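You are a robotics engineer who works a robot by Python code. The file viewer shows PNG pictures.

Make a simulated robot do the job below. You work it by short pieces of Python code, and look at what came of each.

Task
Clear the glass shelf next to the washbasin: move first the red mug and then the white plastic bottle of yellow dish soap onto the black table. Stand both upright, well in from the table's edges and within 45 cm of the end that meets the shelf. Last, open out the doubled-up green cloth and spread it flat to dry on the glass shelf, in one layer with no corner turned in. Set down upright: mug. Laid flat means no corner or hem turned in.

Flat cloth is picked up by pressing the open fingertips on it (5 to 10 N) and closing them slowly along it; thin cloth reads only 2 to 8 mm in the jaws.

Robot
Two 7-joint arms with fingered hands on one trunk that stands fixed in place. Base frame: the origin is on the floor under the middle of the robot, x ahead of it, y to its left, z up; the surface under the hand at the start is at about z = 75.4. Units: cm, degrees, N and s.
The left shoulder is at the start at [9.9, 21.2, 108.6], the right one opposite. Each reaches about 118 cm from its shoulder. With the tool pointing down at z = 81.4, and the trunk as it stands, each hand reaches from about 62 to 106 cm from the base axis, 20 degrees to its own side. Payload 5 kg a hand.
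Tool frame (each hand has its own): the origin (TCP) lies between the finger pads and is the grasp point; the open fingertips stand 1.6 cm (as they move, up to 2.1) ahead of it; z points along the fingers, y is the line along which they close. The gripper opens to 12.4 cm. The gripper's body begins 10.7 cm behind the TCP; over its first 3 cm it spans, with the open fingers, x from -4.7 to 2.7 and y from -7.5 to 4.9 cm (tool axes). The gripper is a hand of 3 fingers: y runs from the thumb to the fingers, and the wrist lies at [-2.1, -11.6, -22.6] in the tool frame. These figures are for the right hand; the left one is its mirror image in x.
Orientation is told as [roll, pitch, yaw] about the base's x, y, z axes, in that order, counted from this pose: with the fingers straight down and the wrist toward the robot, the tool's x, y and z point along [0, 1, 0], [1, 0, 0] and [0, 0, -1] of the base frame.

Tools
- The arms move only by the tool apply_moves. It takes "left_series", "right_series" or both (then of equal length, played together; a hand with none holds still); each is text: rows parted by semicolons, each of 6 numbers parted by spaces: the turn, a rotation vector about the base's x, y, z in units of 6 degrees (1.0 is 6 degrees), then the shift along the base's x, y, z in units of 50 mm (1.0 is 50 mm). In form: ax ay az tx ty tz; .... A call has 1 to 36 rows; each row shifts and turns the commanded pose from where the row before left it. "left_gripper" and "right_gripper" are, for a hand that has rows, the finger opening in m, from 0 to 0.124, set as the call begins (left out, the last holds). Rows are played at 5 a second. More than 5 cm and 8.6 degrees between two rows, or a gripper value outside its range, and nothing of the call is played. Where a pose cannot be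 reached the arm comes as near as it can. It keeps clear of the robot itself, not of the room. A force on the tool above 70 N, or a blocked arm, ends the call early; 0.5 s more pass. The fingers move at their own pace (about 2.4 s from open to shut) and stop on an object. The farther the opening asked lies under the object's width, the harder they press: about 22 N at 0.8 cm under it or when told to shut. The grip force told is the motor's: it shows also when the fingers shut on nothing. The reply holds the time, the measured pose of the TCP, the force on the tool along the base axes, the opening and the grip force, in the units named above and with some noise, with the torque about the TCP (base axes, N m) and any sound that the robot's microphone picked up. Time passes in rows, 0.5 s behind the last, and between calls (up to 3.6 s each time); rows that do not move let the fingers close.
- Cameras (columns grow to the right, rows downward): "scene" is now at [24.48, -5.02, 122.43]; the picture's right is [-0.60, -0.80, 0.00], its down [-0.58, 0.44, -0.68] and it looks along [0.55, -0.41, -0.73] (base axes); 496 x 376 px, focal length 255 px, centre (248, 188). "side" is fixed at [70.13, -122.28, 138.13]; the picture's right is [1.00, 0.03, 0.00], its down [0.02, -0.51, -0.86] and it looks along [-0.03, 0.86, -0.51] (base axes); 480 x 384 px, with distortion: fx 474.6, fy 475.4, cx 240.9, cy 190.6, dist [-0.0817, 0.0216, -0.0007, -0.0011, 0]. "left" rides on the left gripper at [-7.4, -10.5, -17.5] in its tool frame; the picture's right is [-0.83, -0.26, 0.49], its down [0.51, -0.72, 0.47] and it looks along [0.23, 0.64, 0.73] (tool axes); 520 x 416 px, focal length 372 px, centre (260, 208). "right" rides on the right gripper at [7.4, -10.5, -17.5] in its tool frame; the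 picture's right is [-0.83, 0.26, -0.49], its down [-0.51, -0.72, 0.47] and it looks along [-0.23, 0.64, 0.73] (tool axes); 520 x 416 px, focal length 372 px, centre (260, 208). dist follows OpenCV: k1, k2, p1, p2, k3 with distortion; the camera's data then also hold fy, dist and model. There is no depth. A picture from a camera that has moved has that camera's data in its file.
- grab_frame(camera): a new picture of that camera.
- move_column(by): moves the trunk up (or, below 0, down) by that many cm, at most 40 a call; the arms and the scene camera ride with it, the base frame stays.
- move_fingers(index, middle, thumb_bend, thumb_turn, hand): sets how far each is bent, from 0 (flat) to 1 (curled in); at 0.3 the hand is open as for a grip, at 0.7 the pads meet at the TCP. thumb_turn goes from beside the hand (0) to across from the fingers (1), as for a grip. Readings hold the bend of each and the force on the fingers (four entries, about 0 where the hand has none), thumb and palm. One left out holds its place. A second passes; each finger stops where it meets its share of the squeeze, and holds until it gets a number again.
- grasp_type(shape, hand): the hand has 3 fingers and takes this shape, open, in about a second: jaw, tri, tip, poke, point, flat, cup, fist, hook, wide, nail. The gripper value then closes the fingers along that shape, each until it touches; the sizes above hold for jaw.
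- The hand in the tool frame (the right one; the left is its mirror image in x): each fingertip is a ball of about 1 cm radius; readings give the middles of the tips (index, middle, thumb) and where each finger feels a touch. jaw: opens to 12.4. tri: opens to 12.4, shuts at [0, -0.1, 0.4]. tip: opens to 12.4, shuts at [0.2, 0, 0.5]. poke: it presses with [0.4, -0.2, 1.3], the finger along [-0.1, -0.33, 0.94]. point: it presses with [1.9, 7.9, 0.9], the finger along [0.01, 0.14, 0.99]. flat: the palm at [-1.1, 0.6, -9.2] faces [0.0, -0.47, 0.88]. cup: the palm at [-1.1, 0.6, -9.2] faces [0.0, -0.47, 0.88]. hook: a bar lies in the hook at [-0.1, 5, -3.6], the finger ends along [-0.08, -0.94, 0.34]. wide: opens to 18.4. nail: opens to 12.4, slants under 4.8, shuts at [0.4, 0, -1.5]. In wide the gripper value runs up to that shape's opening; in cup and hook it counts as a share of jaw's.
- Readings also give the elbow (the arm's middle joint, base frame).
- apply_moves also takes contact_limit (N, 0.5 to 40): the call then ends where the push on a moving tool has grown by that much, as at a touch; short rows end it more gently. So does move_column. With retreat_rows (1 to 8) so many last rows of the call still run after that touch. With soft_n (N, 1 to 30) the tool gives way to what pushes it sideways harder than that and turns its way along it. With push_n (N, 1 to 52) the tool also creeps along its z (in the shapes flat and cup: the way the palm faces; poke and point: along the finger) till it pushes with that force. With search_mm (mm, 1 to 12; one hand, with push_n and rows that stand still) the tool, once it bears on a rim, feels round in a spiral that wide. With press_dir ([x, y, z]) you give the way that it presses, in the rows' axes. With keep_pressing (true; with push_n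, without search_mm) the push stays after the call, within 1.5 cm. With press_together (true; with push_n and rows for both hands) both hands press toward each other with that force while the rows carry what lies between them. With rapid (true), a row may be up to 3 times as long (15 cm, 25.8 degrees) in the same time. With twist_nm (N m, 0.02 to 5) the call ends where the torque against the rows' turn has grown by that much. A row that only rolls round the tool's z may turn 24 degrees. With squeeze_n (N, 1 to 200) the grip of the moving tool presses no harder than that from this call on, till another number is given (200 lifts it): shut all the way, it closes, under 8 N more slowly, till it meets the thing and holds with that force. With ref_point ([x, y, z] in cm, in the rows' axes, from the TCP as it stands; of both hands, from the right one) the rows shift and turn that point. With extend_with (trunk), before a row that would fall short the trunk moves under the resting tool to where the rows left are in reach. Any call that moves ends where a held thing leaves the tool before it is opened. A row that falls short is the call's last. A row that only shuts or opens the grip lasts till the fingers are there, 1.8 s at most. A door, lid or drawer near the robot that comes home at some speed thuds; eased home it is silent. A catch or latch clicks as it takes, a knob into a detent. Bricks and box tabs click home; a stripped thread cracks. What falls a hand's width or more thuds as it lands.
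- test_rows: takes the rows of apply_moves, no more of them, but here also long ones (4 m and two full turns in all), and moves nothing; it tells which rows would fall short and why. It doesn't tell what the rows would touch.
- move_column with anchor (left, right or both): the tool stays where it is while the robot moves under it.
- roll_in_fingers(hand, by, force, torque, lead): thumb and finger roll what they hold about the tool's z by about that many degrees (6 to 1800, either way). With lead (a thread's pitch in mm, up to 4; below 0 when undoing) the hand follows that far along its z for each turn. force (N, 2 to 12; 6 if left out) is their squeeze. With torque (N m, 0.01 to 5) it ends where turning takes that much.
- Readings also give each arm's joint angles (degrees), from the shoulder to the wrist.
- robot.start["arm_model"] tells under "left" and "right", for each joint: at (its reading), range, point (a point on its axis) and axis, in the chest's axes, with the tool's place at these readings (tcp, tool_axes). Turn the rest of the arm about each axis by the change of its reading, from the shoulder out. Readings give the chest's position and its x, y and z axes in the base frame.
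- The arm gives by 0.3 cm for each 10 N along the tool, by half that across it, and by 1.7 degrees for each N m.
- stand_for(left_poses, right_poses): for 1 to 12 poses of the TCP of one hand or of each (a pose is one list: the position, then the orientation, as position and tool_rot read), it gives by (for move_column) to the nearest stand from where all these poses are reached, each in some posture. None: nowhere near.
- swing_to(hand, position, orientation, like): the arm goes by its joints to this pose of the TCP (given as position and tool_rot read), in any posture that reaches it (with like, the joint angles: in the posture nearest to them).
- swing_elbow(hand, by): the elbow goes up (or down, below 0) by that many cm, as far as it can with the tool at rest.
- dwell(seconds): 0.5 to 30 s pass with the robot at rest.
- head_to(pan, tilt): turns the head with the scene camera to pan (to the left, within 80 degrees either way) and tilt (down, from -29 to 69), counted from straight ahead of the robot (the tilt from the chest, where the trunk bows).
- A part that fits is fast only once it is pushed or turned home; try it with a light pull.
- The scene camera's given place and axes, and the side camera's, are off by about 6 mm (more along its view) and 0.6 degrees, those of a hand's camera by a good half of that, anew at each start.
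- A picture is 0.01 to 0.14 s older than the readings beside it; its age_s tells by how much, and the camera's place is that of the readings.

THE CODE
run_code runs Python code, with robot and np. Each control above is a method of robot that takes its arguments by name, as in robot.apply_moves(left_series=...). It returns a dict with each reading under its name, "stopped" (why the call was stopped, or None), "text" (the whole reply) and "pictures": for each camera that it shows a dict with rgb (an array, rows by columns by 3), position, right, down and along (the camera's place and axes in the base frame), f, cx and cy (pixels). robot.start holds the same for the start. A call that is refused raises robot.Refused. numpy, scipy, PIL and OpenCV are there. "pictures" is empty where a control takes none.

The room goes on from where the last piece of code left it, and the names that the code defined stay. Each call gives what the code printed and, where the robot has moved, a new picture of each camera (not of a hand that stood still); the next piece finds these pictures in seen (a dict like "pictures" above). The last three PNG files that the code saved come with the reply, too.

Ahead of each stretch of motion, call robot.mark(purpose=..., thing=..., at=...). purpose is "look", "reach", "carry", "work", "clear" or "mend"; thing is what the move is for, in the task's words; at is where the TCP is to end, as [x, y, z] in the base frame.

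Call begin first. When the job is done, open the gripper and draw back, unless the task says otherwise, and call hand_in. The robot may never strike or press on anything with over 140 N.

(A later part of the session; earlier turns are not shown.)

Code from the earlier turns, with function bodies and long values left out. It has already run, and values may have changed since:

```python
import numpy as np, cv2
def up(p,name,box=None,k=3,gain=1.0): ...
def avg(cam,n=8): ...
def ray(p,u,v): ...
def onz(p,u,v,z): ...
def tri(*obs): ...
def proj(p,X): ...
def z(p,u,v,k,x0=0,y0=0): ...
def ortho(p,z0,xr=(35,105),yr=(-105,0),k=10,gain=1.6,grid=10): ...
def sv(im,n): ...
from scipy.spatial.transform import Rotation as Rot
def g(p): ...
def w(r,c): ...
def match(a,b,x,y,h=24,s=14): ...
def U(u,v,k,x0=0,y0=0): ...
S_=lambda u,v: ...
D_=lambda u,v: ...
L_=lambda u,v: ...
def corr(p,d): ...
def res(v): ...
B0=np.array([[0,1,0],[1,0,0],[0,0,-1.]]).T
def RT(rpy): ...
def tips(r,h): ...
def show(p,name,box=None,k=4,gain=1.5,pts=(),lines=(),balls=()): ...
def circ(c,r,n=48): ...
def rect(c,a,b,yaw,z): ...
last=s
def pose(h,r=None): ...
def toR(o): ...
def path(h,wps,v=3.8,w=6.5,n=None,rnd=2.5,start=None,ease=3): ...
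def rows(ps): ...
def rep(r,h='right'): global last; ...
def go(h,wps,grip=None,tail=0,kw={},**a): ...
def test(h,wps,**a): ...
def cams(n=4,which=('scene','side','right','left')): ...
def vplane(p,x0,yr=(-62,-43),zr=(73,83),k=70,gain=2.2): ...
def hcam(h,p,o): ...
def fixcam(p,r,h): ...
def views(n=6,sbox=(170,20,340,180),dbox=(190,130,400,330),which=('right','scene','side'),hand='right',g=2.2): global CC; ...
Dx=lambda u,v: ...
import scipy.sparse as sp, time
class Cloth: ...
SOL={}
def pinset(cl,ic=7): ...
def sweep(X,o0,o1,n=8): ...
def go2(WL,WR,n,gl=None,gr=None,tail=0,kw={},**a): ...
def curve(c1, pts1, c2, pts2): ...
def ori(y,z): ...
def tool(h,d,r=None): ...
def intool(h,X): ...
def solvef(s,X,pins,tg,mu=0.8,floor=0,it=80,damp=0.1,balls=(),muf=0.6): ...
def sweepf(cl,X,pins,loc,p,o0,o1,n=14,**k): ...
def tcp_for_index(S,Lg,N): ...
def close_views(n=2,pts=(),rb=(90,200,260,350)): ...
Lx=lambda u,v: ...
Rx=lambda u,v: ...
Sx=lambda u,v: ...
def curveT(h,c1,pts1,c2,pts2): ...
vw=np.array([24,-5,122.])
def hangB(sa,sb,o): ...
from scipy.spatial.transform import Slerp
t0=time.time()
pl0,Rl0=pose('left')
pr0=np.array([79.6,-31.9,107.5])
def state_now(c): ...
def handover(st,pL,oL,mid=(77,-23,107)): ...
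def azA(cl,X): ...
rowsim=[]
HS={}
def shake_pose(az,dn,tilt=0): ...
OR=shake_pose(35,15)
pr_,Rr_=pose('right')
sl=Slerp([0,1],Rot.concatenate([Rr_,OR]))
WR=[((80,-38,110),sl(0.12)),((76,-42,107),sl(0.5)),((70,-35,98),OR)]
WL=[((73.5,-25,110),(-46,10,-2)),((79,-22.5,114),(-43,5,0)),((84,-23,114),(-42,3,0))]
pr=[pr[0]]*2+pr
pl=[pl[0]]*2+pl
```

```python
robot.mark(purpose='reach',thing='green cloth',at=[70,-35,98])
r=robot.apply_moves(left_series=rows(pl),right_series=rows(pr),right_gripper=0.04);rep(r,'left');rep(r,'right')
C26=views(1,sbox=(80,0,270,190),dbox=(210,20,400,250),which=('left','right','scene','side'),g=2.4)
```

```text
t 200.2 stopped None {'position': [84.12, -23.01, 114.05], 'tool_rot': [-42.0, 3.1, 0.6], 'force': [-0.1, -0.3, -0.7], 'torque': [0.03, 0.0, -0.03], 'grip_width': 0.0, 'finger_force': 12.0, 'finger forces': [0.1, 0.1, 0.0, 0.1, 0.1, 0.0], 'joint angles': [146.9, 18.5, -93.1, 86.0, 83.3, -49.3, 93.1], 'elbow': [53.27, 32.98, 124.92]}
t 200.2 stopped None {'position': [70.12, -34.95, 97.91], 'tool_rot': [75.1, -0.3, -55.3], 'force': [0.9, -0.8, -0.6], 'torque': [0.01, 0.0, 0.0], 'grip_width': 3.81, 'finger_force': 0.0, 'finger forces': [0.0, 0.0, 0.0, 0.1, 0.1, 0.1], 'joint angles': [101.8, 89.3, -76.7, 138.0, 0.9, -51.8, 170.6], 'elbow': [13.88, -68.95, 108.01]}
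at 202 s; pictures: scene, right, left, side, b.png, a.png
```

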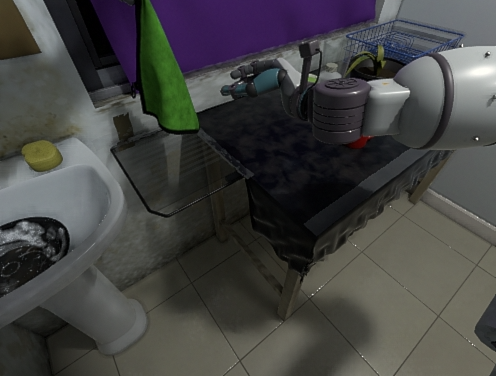

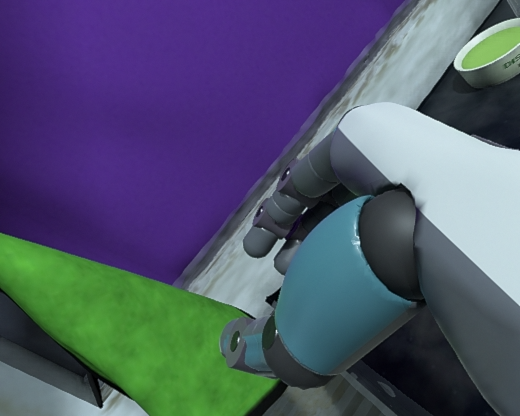

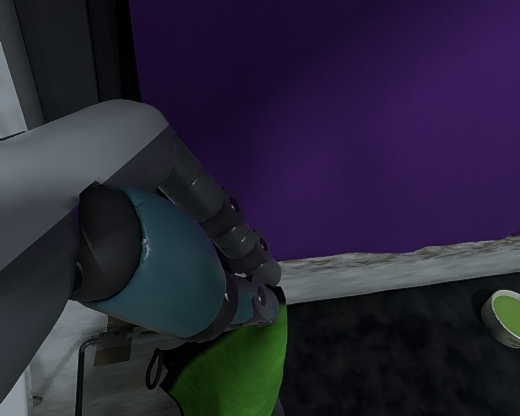

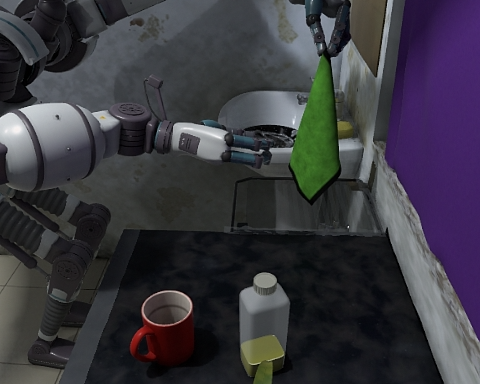

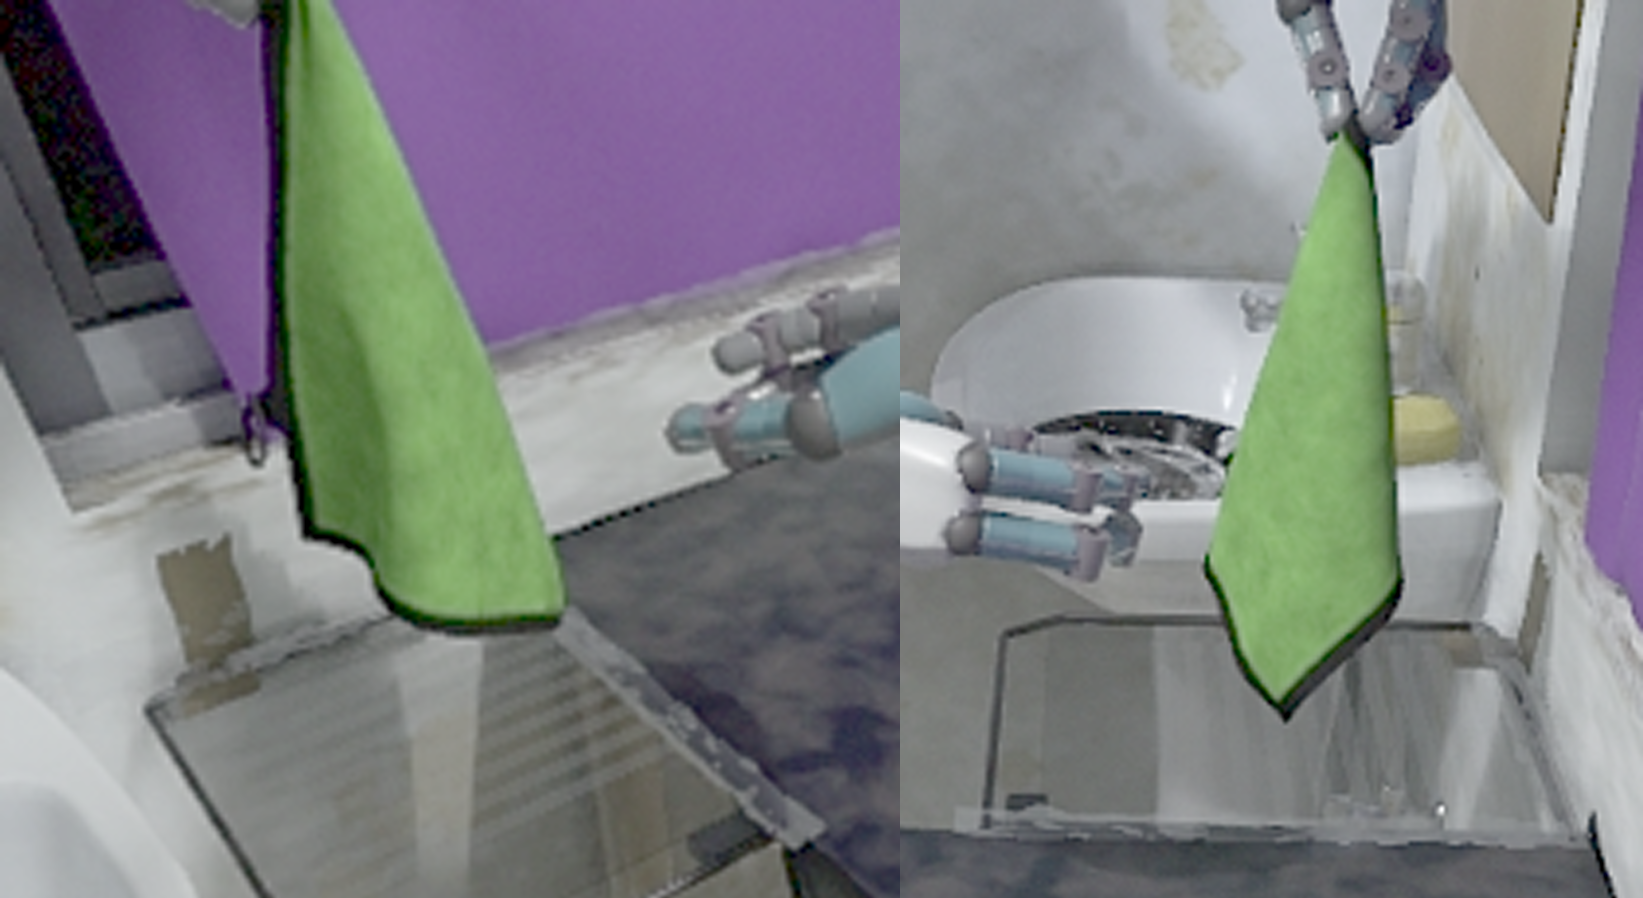

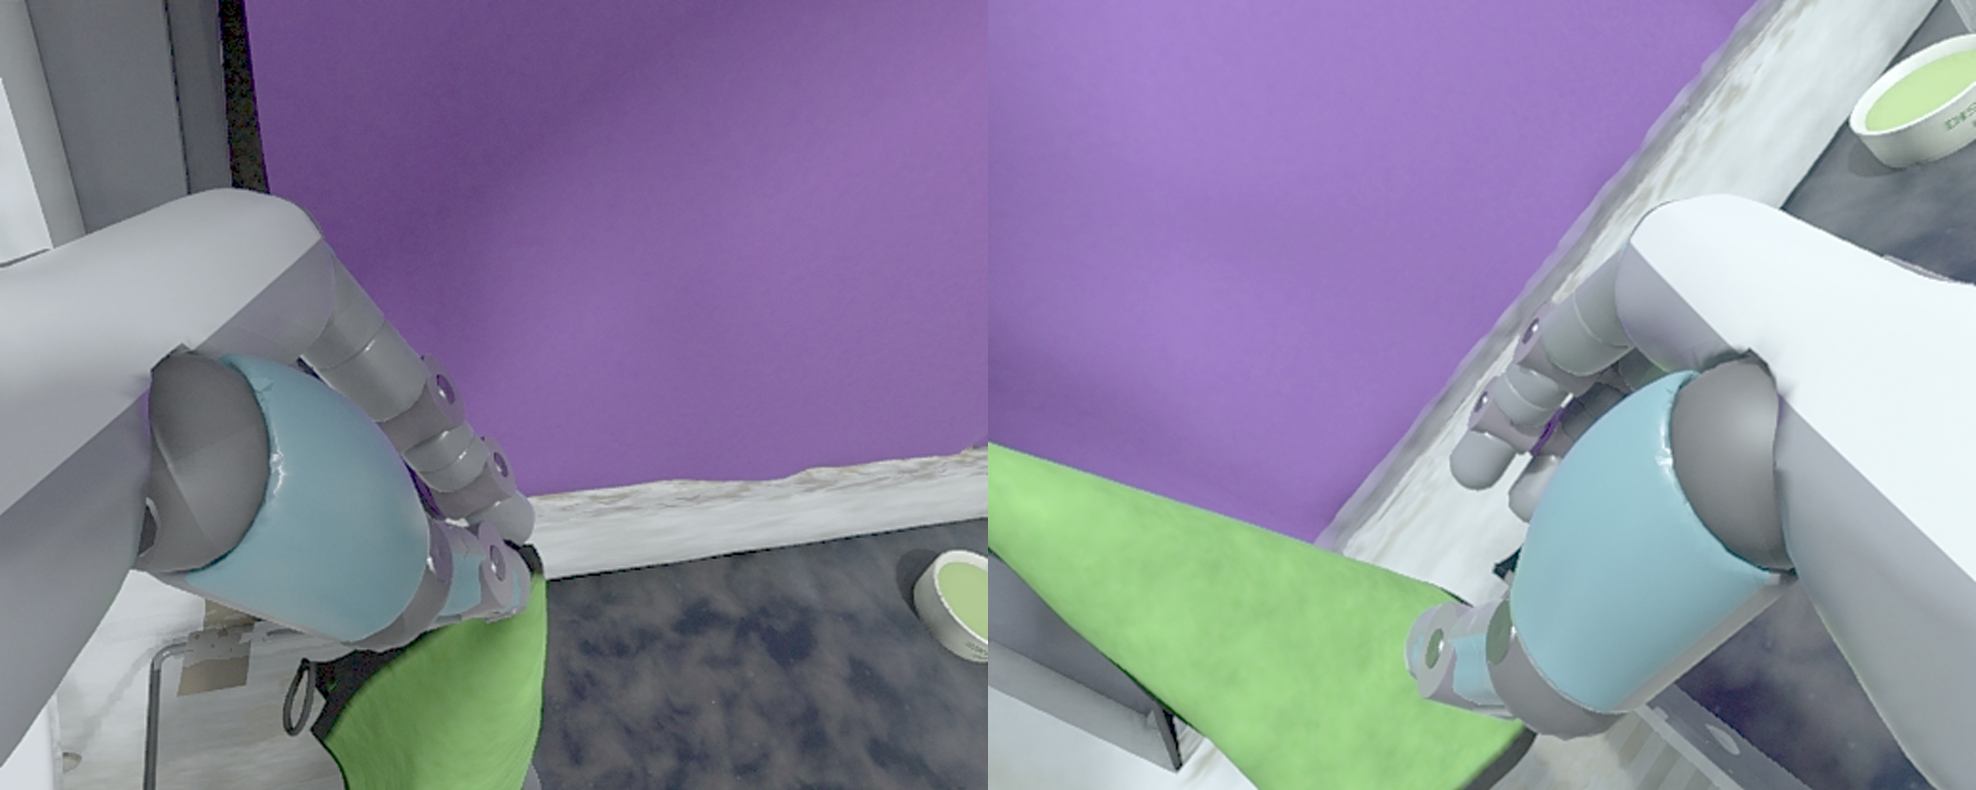

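```python
C27=cams(2,('left','right','scene','side'))
show(C27['scene'],'a.png',(115,50,205,145),11,gain=2.8)
show(C27['left'],'b.png',(135,315,295,416),9,gain=3.4)
show(C27['right'],'c.png',(30,320,160,416),9,gain=3)
pl_,Rl_=pose('left')
def yawed(R,a): return Rot.from_euler('z',a,degrees=True)*R
for W in ([((84,-23,114),yawed(Rl_,60))],[((84,-23,114),yawed(Rl_,90))],[((84,-23,114),yawed(Rl_,115))]): test('left',W)
```

```text
every row is in reach
left fingertips at the last pose, as now bent (base frame): [[85.3, -22.9, 113.9], [83.4, -22.4, 112.4], [83.8, -24.0, 113.5]]
every row is in reach
left fingertips at the last pose, as now bent (base frame): [[85.0, -22.2, 114.0], [83.1, -22.7, 112.5], [84.3, -23.9, 113.5]]
left hand would fall short: row 18, 19 (row 18: joint 6, 7 at its end (1 is at the shoulder); short by 0.1 cm and 4.0 degrees; no clear posture reaches the last pose from here; it does with the tool turned by [-10.0, -5.0, -10.0] degrees about the base axes; with extend_with the robot looks for a place from which the rows are in reach)
left fingertips at the last pose, as now bent (base frame): [[84.5, -21.8, 114.0], [83.0, -23.1, 112.5], [84.6, -23.7, 113.5]]
at 204 s; pictures: scene, side, a.png, b.png, c.png
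```

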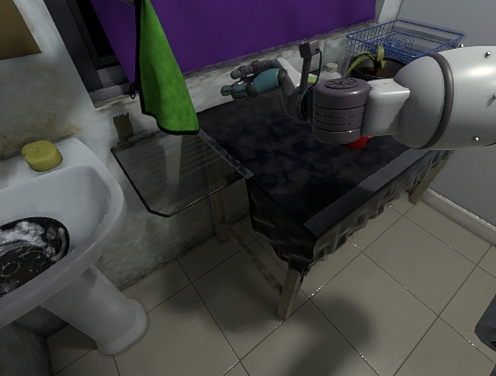

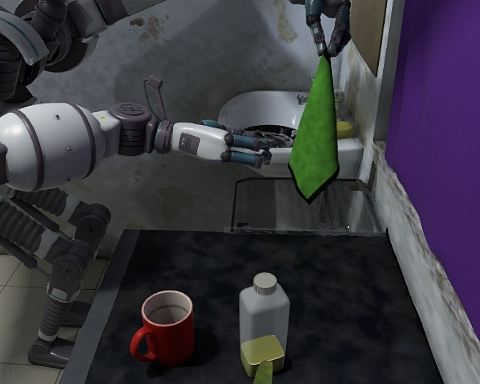

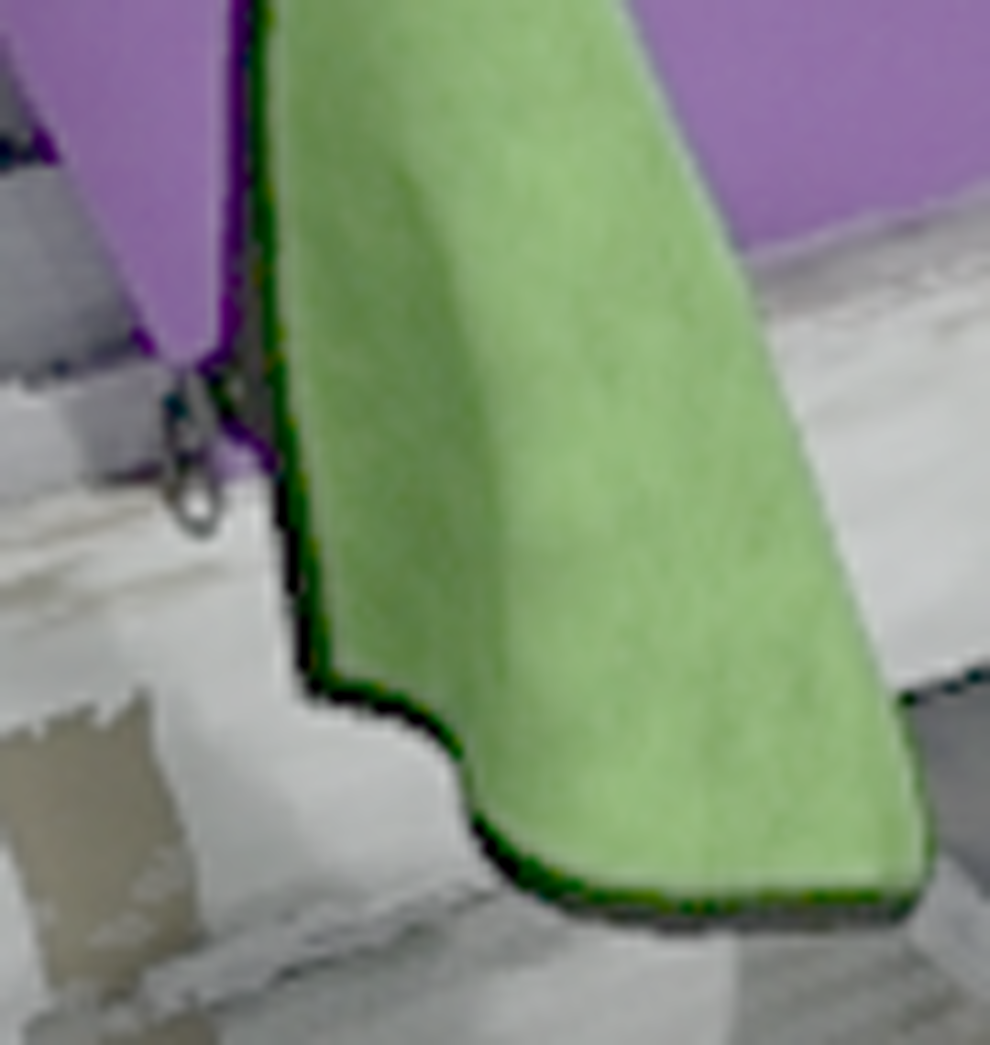

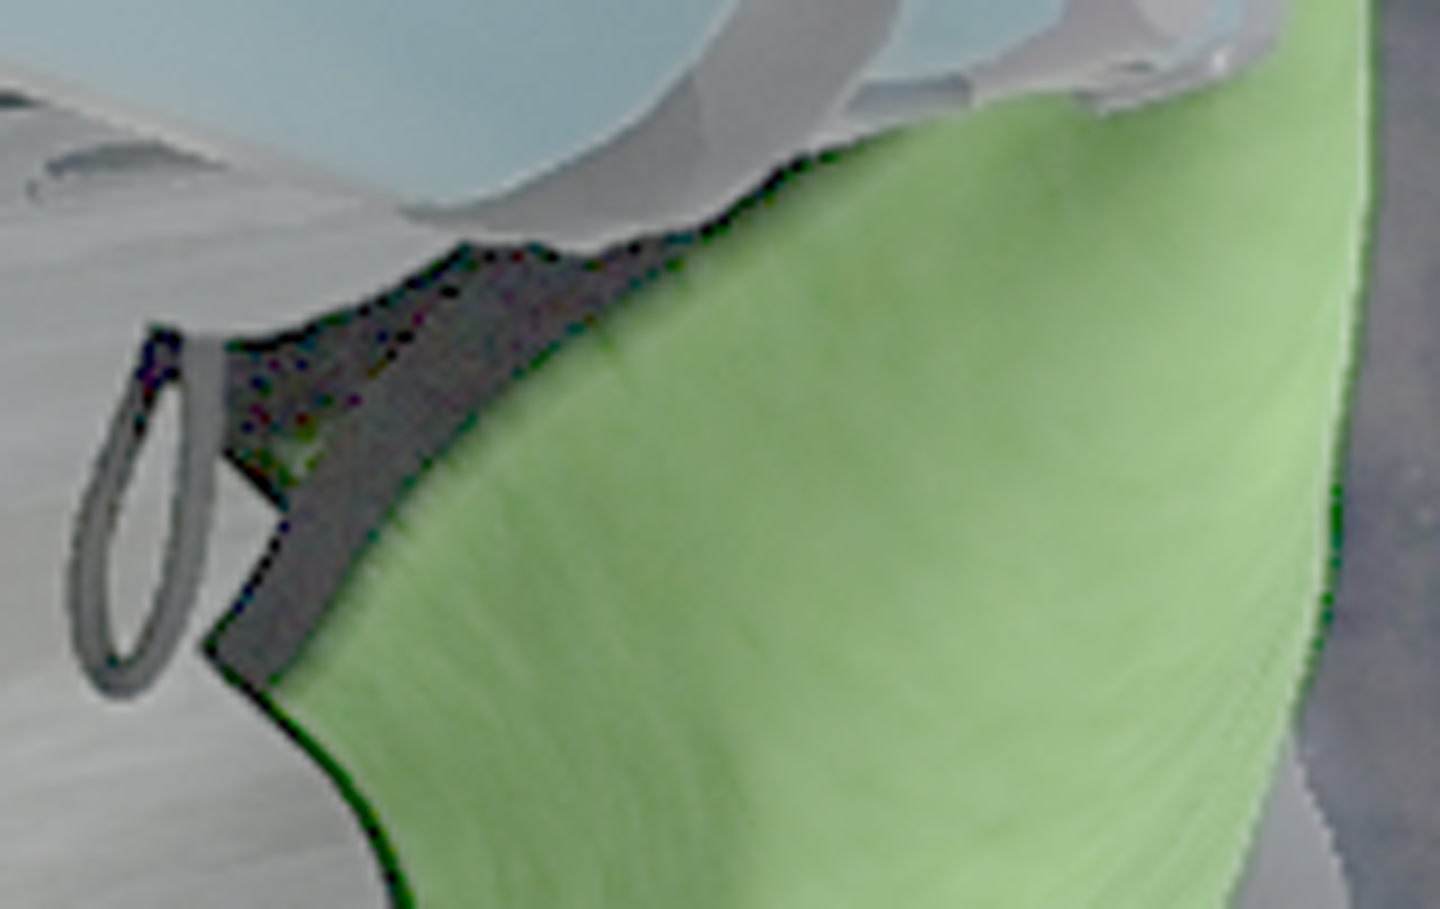

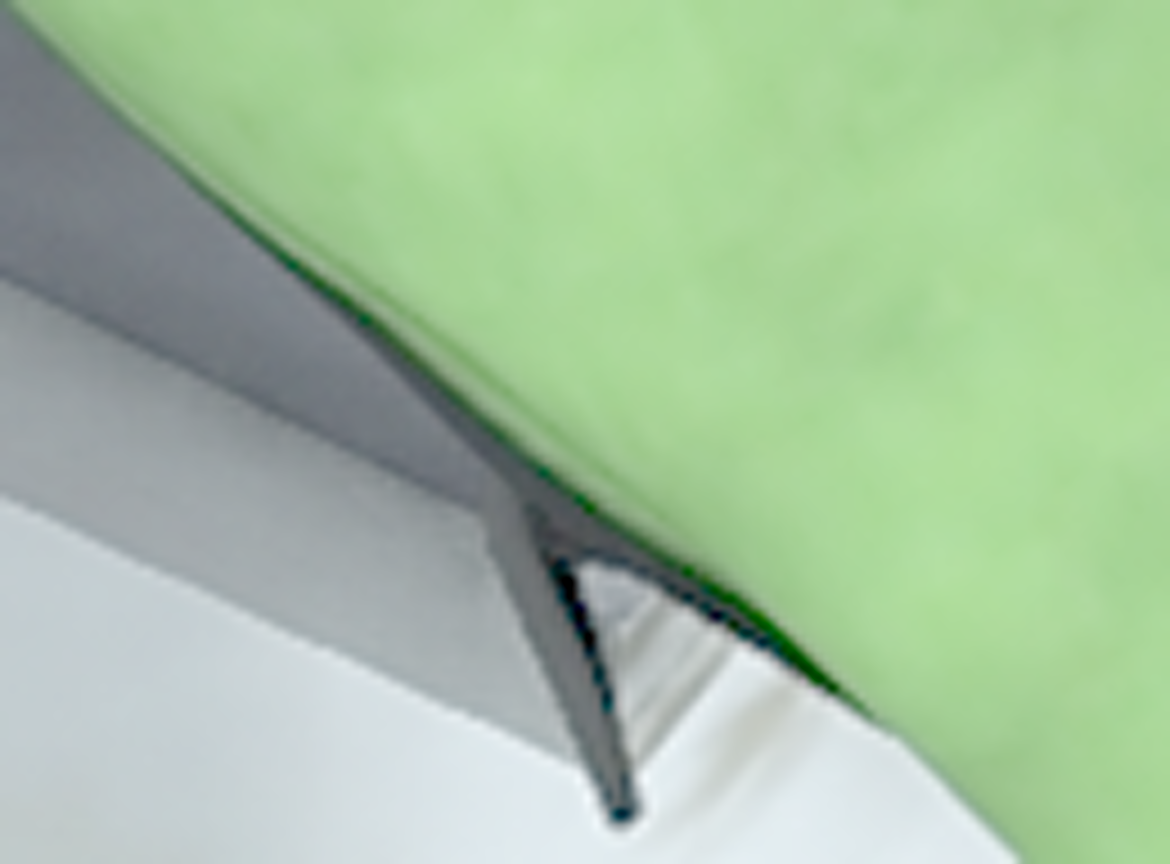

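```python
import inspect
C28=cams(6)
a=show(C28['scene'],None,None,2.0,gain=1.8);b=show(C28['side'],None,None,2.0,gain=1.8)
h=min(a.shape[0],b.shape[0]);sv(np.hstack([a[:h],b[:h]]),'b.png')
sv(np.hstack([show(C28[h],None,None,1.9,gain=2.2) for h in ('left','right')]),'a.png')
print({k:last[k] for k in last if k not in('pictures','text')})
```

```text
{'stopped': None, 't': 200.2, 'left_position': [84.12, -23.01, 114.05], 'left_tool_rot': [-42.0, 3.1, 0.6], 'left_force': [-0.1, -0.3, -0.7], 'left_torque': [0.03, 0.0, -0.03], 'left_grip_width': 0.0, 'left_finger_force': 12.0, 'left_shape': 'jaw', 'left_bend': [0.67, 0.71, 0.7, 1.0], 'left_finger forces': [0.1, 0.1, 0.0, 0.1, 0.1, 0.0], 'left_fingertips': [[-0.97, 0.83, 0.57], [1.46, 0.43, 0.54], [-0.02, -0.93, 0.49]], 'left_joint angles': [146.9, 18.5, -93.1, 86.0, 83.3, -49.3, 93.1], 'left_elbow': [53.27, 32.98, 124.92], 'right_position': [70.12, -34.95, 97.91], 'right_tool_rot': [75.1, -0.3, -55.3], 'right_force': [0.9, -0.8, -0.6], 'right_torque': [0.01, 0.0, 0.0], 'right_grip_width': 3.81, 'right_finger_force': 0.0, 'right_shape': 'jaw', 'right_bend': [0.57, 0.57, 0.58, 1.0], 'right_finger forces': [0.0, 0.0, 0.0, 0.1, 0.1, 0.1], 'right_fingertips': [[0.78, 2.99, 0.58], [-1.59, 2.94, 0.53], [-0.04, -3.09, 0.37]], 'right_joint angles': [101.8, 89.3, -76.7, 138.0, 0.9, -51.8, 170.6], 'right_elbow': [13.88, -68.95, 108.01], "left joints allow a turn about the tool's z of": [150.0, -110.0], "right joints allow a turn about the tool's z of": [20.0, -30.0], 'trunk travel left (down, up)': [-27.3, 29.0], 'chest position': [8.42, -0.01, 109.79], 'chest axes': [[0.8075, 0.0, -0.5899], [0.0, 1.0, 0.0], [0.5899, 0.0, 0.8075]], 'head pan, tilt': [-36.8, 46.9]}
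at 204 s; pictures: b.png, a.png
```

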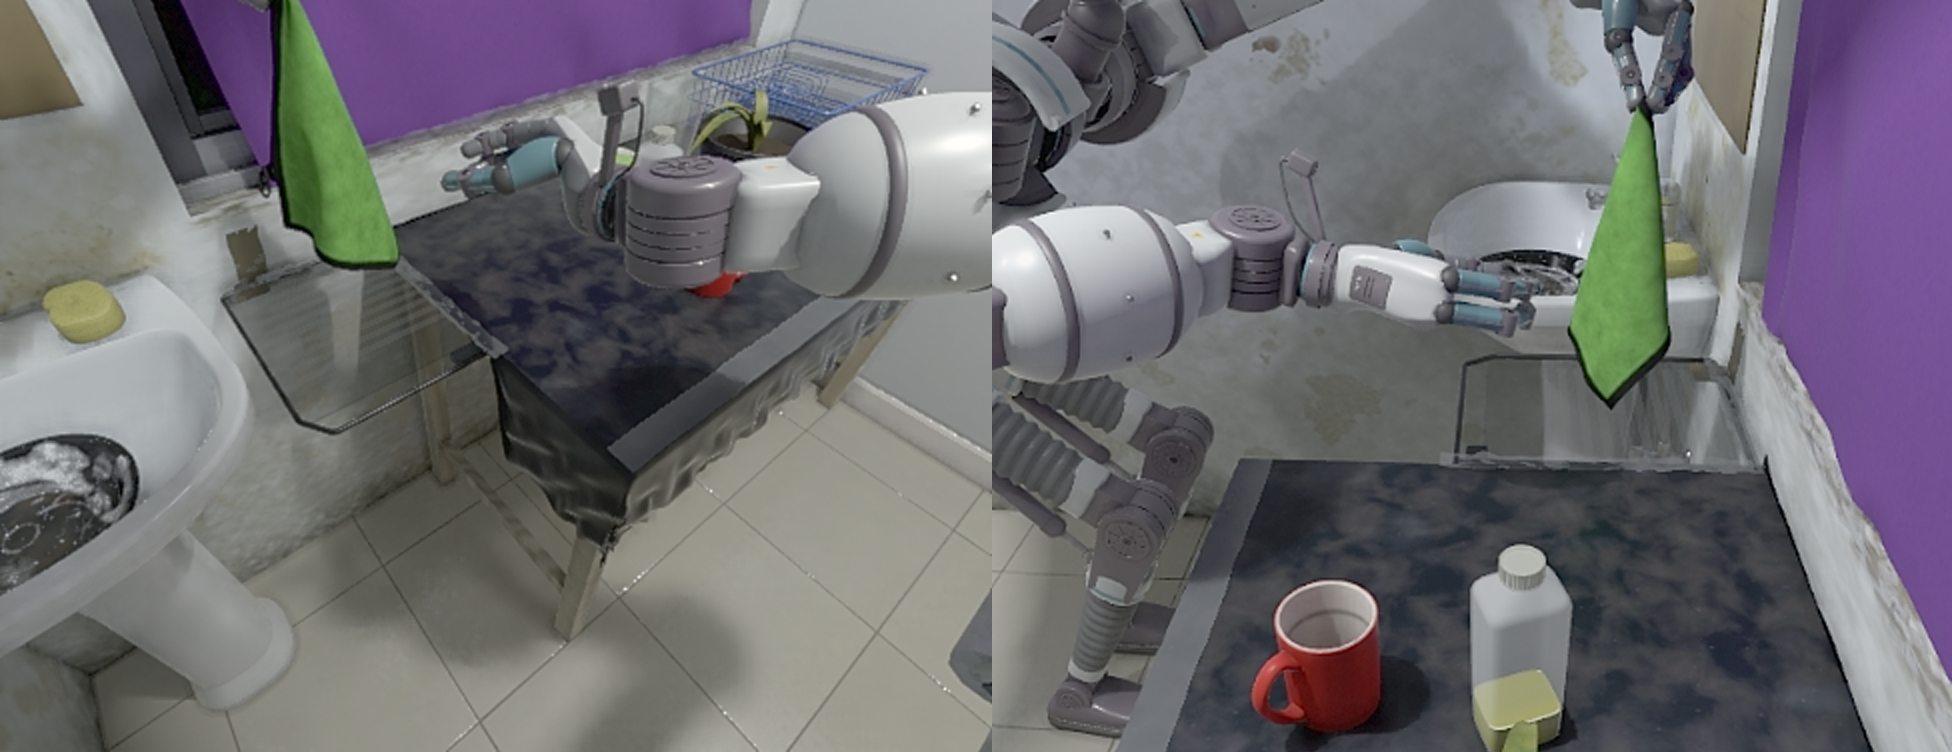

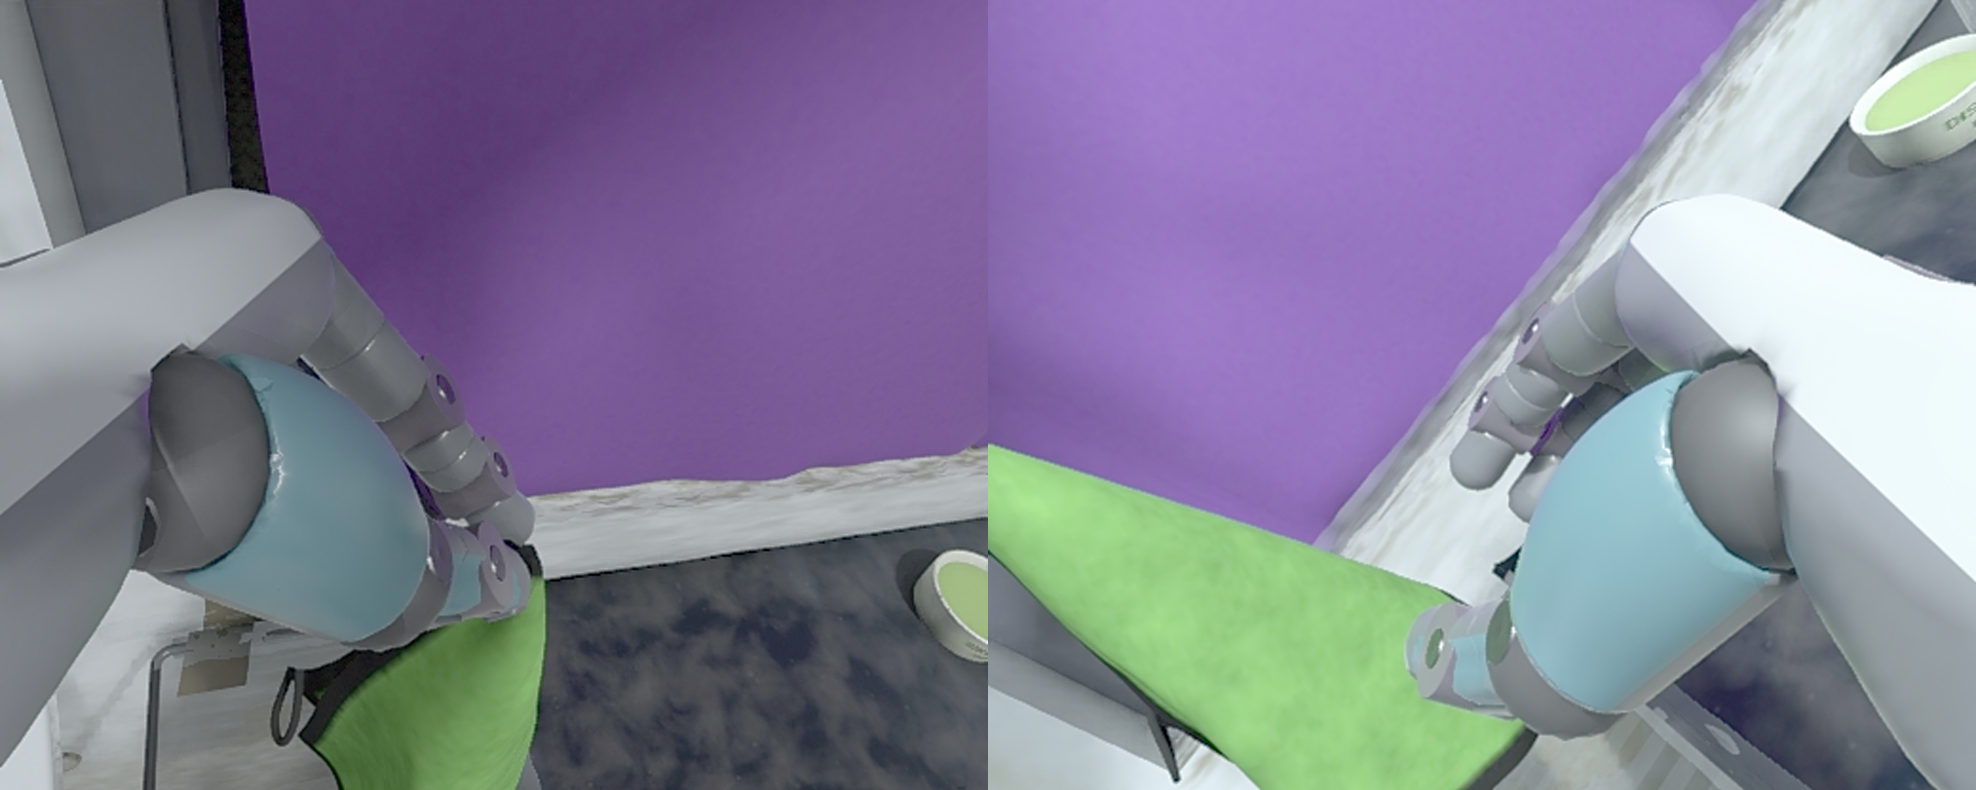

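```python
a=show(C28['scene'],None,(115,50,205,140),10,gain=2.4)
b=show(C28['left'],None,(125,316,225,416),9,gain=3.0)
c=show(C28['right'],None,(20,316,120,416),9,gain=3.0)
sv(np.hstack([a,b]),'a.png');sv(c,'b.png')
for k in C28: print(k,np.round(C28[k]['position'],1))
```

```text
scene [ 24.6  -4.5 122.7]
side [  70.1 -122.2  137.7]
right [ 51.7 -34.9 109.7]
left [ 74.5 -17.1 132.5]
at 204 s; pictures: a.png, b.png
```

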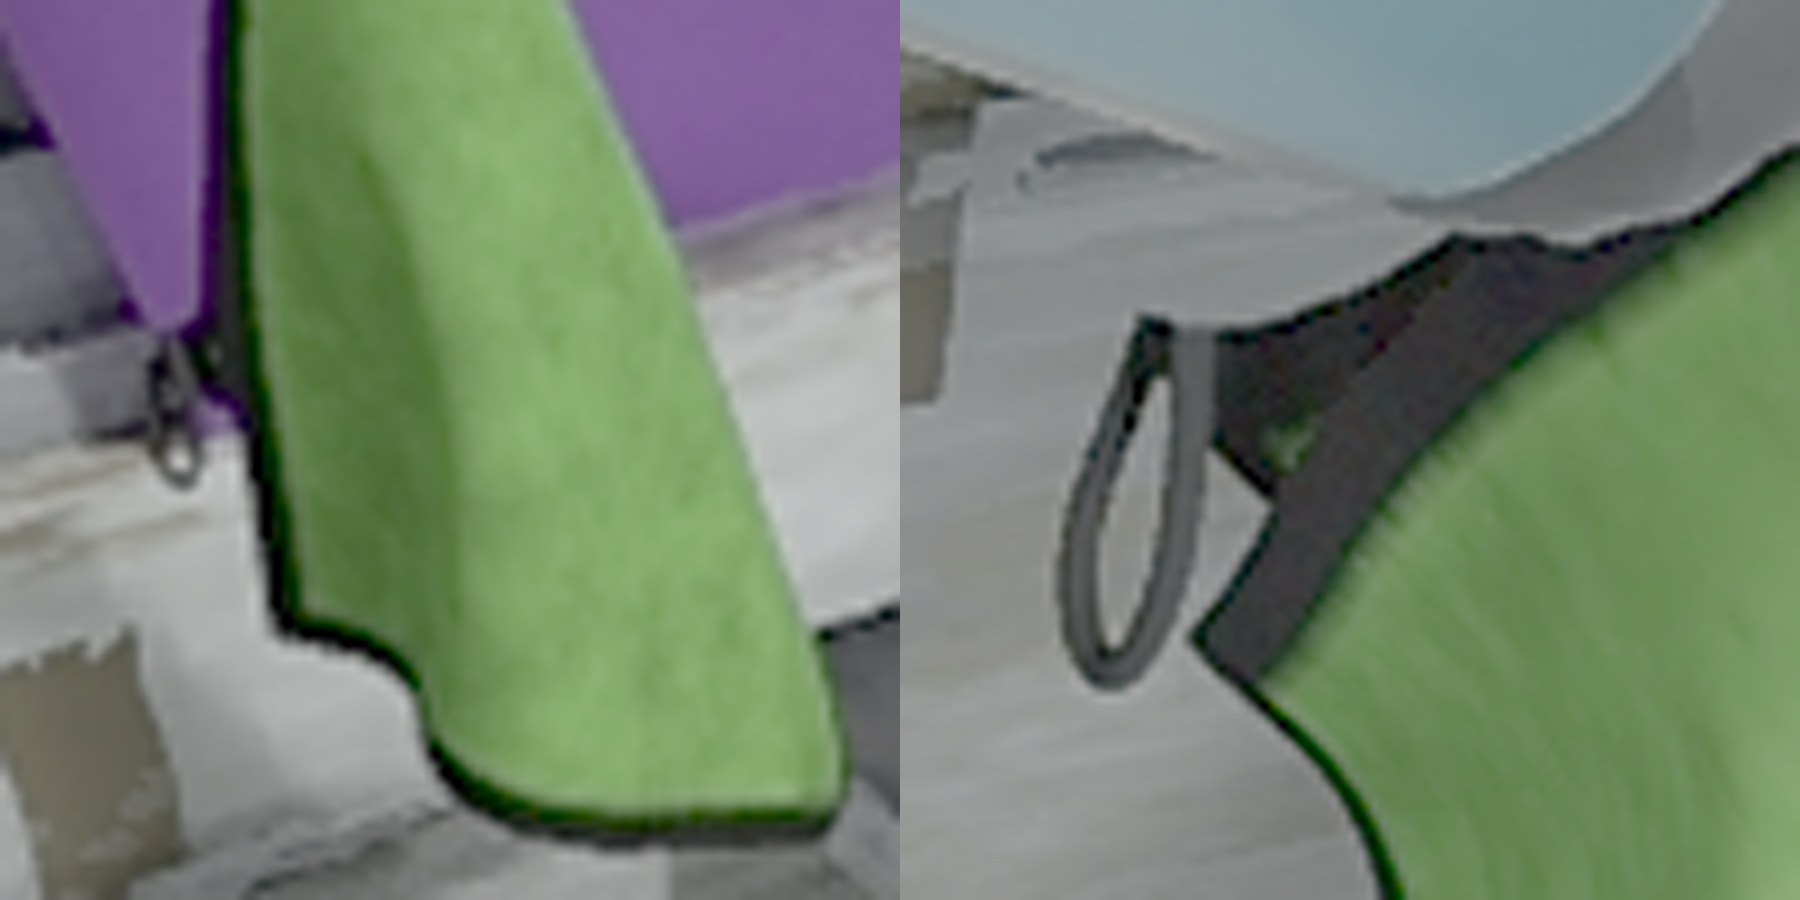

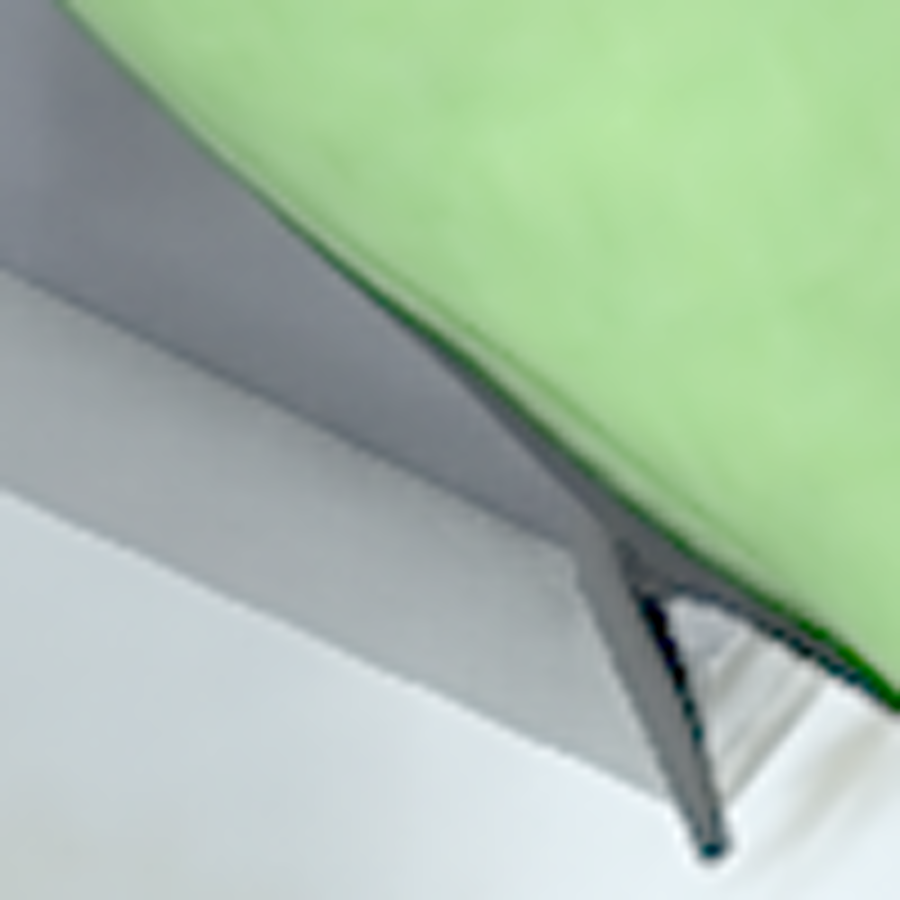

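```python
S_,L_,R_,D_=C28['scene'],C28['left'],C28['right'],C28['side']
print('A',tri((S_,*U(175,350,10,115,50)),(L_,*U(1180-900,330,9,125,316)),(R_,*U(600,570,9,20,316))))
print('loop tip',tri((S_,*U(185,480,10,115,50)),(L_,*U(1110-900,675,9,125,316)),(R_,*U(710,845,9,20,316))))
print('D',tri((S_,*U(285,635,10,115,50)),(L_,*U(1195-900,637,9,125,316))))
print(np.round(RT(last['left_tool_rot']),2))
```

```text
A (array([ 87.67, -18.08,  96.2 ]), [0.24, 0.09, 0.19])
loop tip (array([ 85.18, -17.12,  94.31]), [0.24, 0.15, 0.25])
D (array([ 86.75, -18.24,  88.97]), [0.05, 0.05])
[[-0.04  1.   -0.03]
 [ 0.74  0.01 -0.67]
 [-0.67 -0.05 -0.74]]
at 204 s; pictures: none, as the robot has not moved
```

```python
def match(p,uv,q,poly):
    poly=np.array(poly,float);t=np.linspace(0,len(poly)-1,120)
    pl=np.c_[np.interp(t,range(len(poly)),poly[:,0]),np.interp(t,range(len(poly)),poly[:,1])]
    res=[tri((p,*uv),(q,*w)) for w in pl]
    i=int(np.argmin([r[1][0] for r in res]));return res[i][0],res[i][1][0],round(float(t[i]),2)
UL=lambda u,v:U(u-900,v,9,125,316)
sh=[UL(*q) for q in [(1150,325),(1215,333),(1300,318),(1400,272),(1460,238)]]
for q in [(570,540),(520,470),(470,395)]: print('short',match(R_,U(*q,9,20,316),L_,sh))
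lg=[UL(*q) for q in [(1160,400),(1215,450),(1275,497),(1330,540)]]
for q in [(205,400),(240,425)]: print('long',match(S_,U(*q,10,115,50),L_,lg))
dh=[UL(*q) for q in [(1195,637),(1270,520),(1340,400),(1440,290),(1520,240)]]
for q in [(270,580),(255,480),(245,400),(238,300),(228,200)]: print('Dhem',match(S_,U(*q,10,115,50),L_,dh))
pl_,Rl_=pose('left')
for P in [(84,-23,114),(82,-20,114),(80,-18,114),(80,-24,114),(76,-20,114),(86,-18,114)]:
  for a in (90,100,110):
    r=robot.test_rows(left_series=rows(path('left',[(P,yawed(Rl_,a))])));print(P,a,r['text'][:150].replace('\n',' '))
```

```text
short (array([ 87.48, -18.21,  96.91]), 0.0, 0.71)
short (array([ 87.04, -18.8 ,  97.96]), 0.0, 1.55)
short (array([ 86.75, -19.34,  98.95]), 0.01, 2.22)
long (array([ 86.94, -18.32,  95.  ]), 0.0, 0.91)
long (array([ 86.64, -18.84,  94.35]), 0.0, 1.76)
Dhem (array([ 86.54, -18.33,  90.55]), 0.0, 0.2)
Dhem (array([ 86.33, -18.7 ,  93.14]), 0.0, 0.71)
Dhem (array([ 86.33, -19.06,  95.01]), 0.0, 1.24)
Dhem (array([ 86.56, -19.67,  97.13]), 0.0, 2.12)
Dhem (array([ 86.22, -20.03,  99.4 ]), 0.01, 2.62)
(84, -23, 114) 90 every row is in reach left fingertips at the last pose, as now bent (base frame): [[85.0, -22.2, 114.0], [83.1, -22.7, 112.5], [84.3, -23.9, 113.5]]
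(84, -23, 114) 100 every row is in reach left fingertips at the last pose, as now bent (base frame): [[84.8, -22.0, 114.0], [83.1, -22.8, 112.5], [84.4, -23.9, 113.5]]
(84, -23, 114) 110 left hand would fall short: row 18 (row 18: joint 6, 7 at its end (1 is at the shoulder); short by 0.1 cm and 4.0 degrees; no clear posture reaches th
(82, -20, 114) 90 every row is in reach left fingertips at the last pose, as now bent (base frame): [[83.0, -19.2, 114.0], [81.2, -19.7, 112.5], [82.3, -21.0, 113.5]]
(82, -20, 114) 100 left hand would fall short: row 17 (row 17: joint 6, 7 at its end (1 is at the shoulder); short by 0.2 cm and 4.0 degrees; another posture of the arm 
(82, -20, 114) 110 left hand would fall short: row 17, 18 (row 17: joint 6, 7 at its end (1 is at the shoulder); short by 0.2 cm and 6.0 degrees; another posture of the 
(80, -18, 114) 90 left hand would fall short: row 16 (row 16: joint 6, 7 at its end (1 is at the shoulder); short by 0.3 cm and 3.0 degrees; another posture of the arm 
(80, -18, 114) 100 left hand would fall short: row 16, 17 (row 16: joint 6, 7 at its end (1 is at the shoulder); short by 0.4 cm and 3.0 degrees; another posture of the 
(80, -18, 114) 110 left hand would fall short: row 16, 17, 18 (row 16: joint 6, 7 at its end (1 is at the shoulder); short by 0.4 cm and 6.0 degrees; another posture of 
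(80, -24, 114) 90 every row is in reach left fingertips at the last pose, as now bent (base frame): [[81.0, -23.2, 114.0], [79.2, -23.7, 112.5], [80.3, -24.9, 113.5]]
(80, -24, 114) 100 left hand would fall short: row 17 (row 17: joint 6, 7 at its end (1 is at the shoulder); short by 0.3 cm and 6.0 degrees; another posture of the arm 
(80, -24, 114) 110 left hand would fall short: row 16, 17, 18 (row 16: joint 6, 7 at its end (1 is at the shoulder); short by 0.2 cm and 3.0 degrees; the last pose is in
(76, -20, 114) 90 left hand would fall short: row 15, 16 (row 15: joint 6, 7 at its end (1 is at the shoulder); short by 0.6 cm and 6.0 degrees; another posture of the 
(76, -20, 114) 100 left hand would fall short: row 15, 16, 17, 18 (row 15: joint 6, 7 at its end (1 is at the shoulder); short by 0.3 cm and 3.0 degrees; another posture
(76, -20, 114) 110 left hand would fall short: row 15, 16, 17, 18, 19 (row 15: joint 6, 7 at its end (1 is at the shoulder); short by 0.4 cm and 5.0 degrees; another pos
(86, -18, 114) 90 every row is in reach left fingertips at the last pose, as now bent (base frame): [[87.0, -17.2, 114.0], [85.1, -17.7, 112.5], [86.2, -18.9, 113.5]]
(86, -18, 114) 100 every row is in reach left fingertips at the last pose, as now bent (base frame): [[86.9, -17.1, 114.0], [85.2, -17.9, 112.5], [86.5, -18.9, 113.5]]
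(86, -18, 114) 110 left hand would fall short: row 18 (row 18: joint 6, 7 at its end (1 is at the shoulder); short by 0.3 cm and 3.0 degrees; another posture of the arm
at 204 s; pictures: scene, side
```

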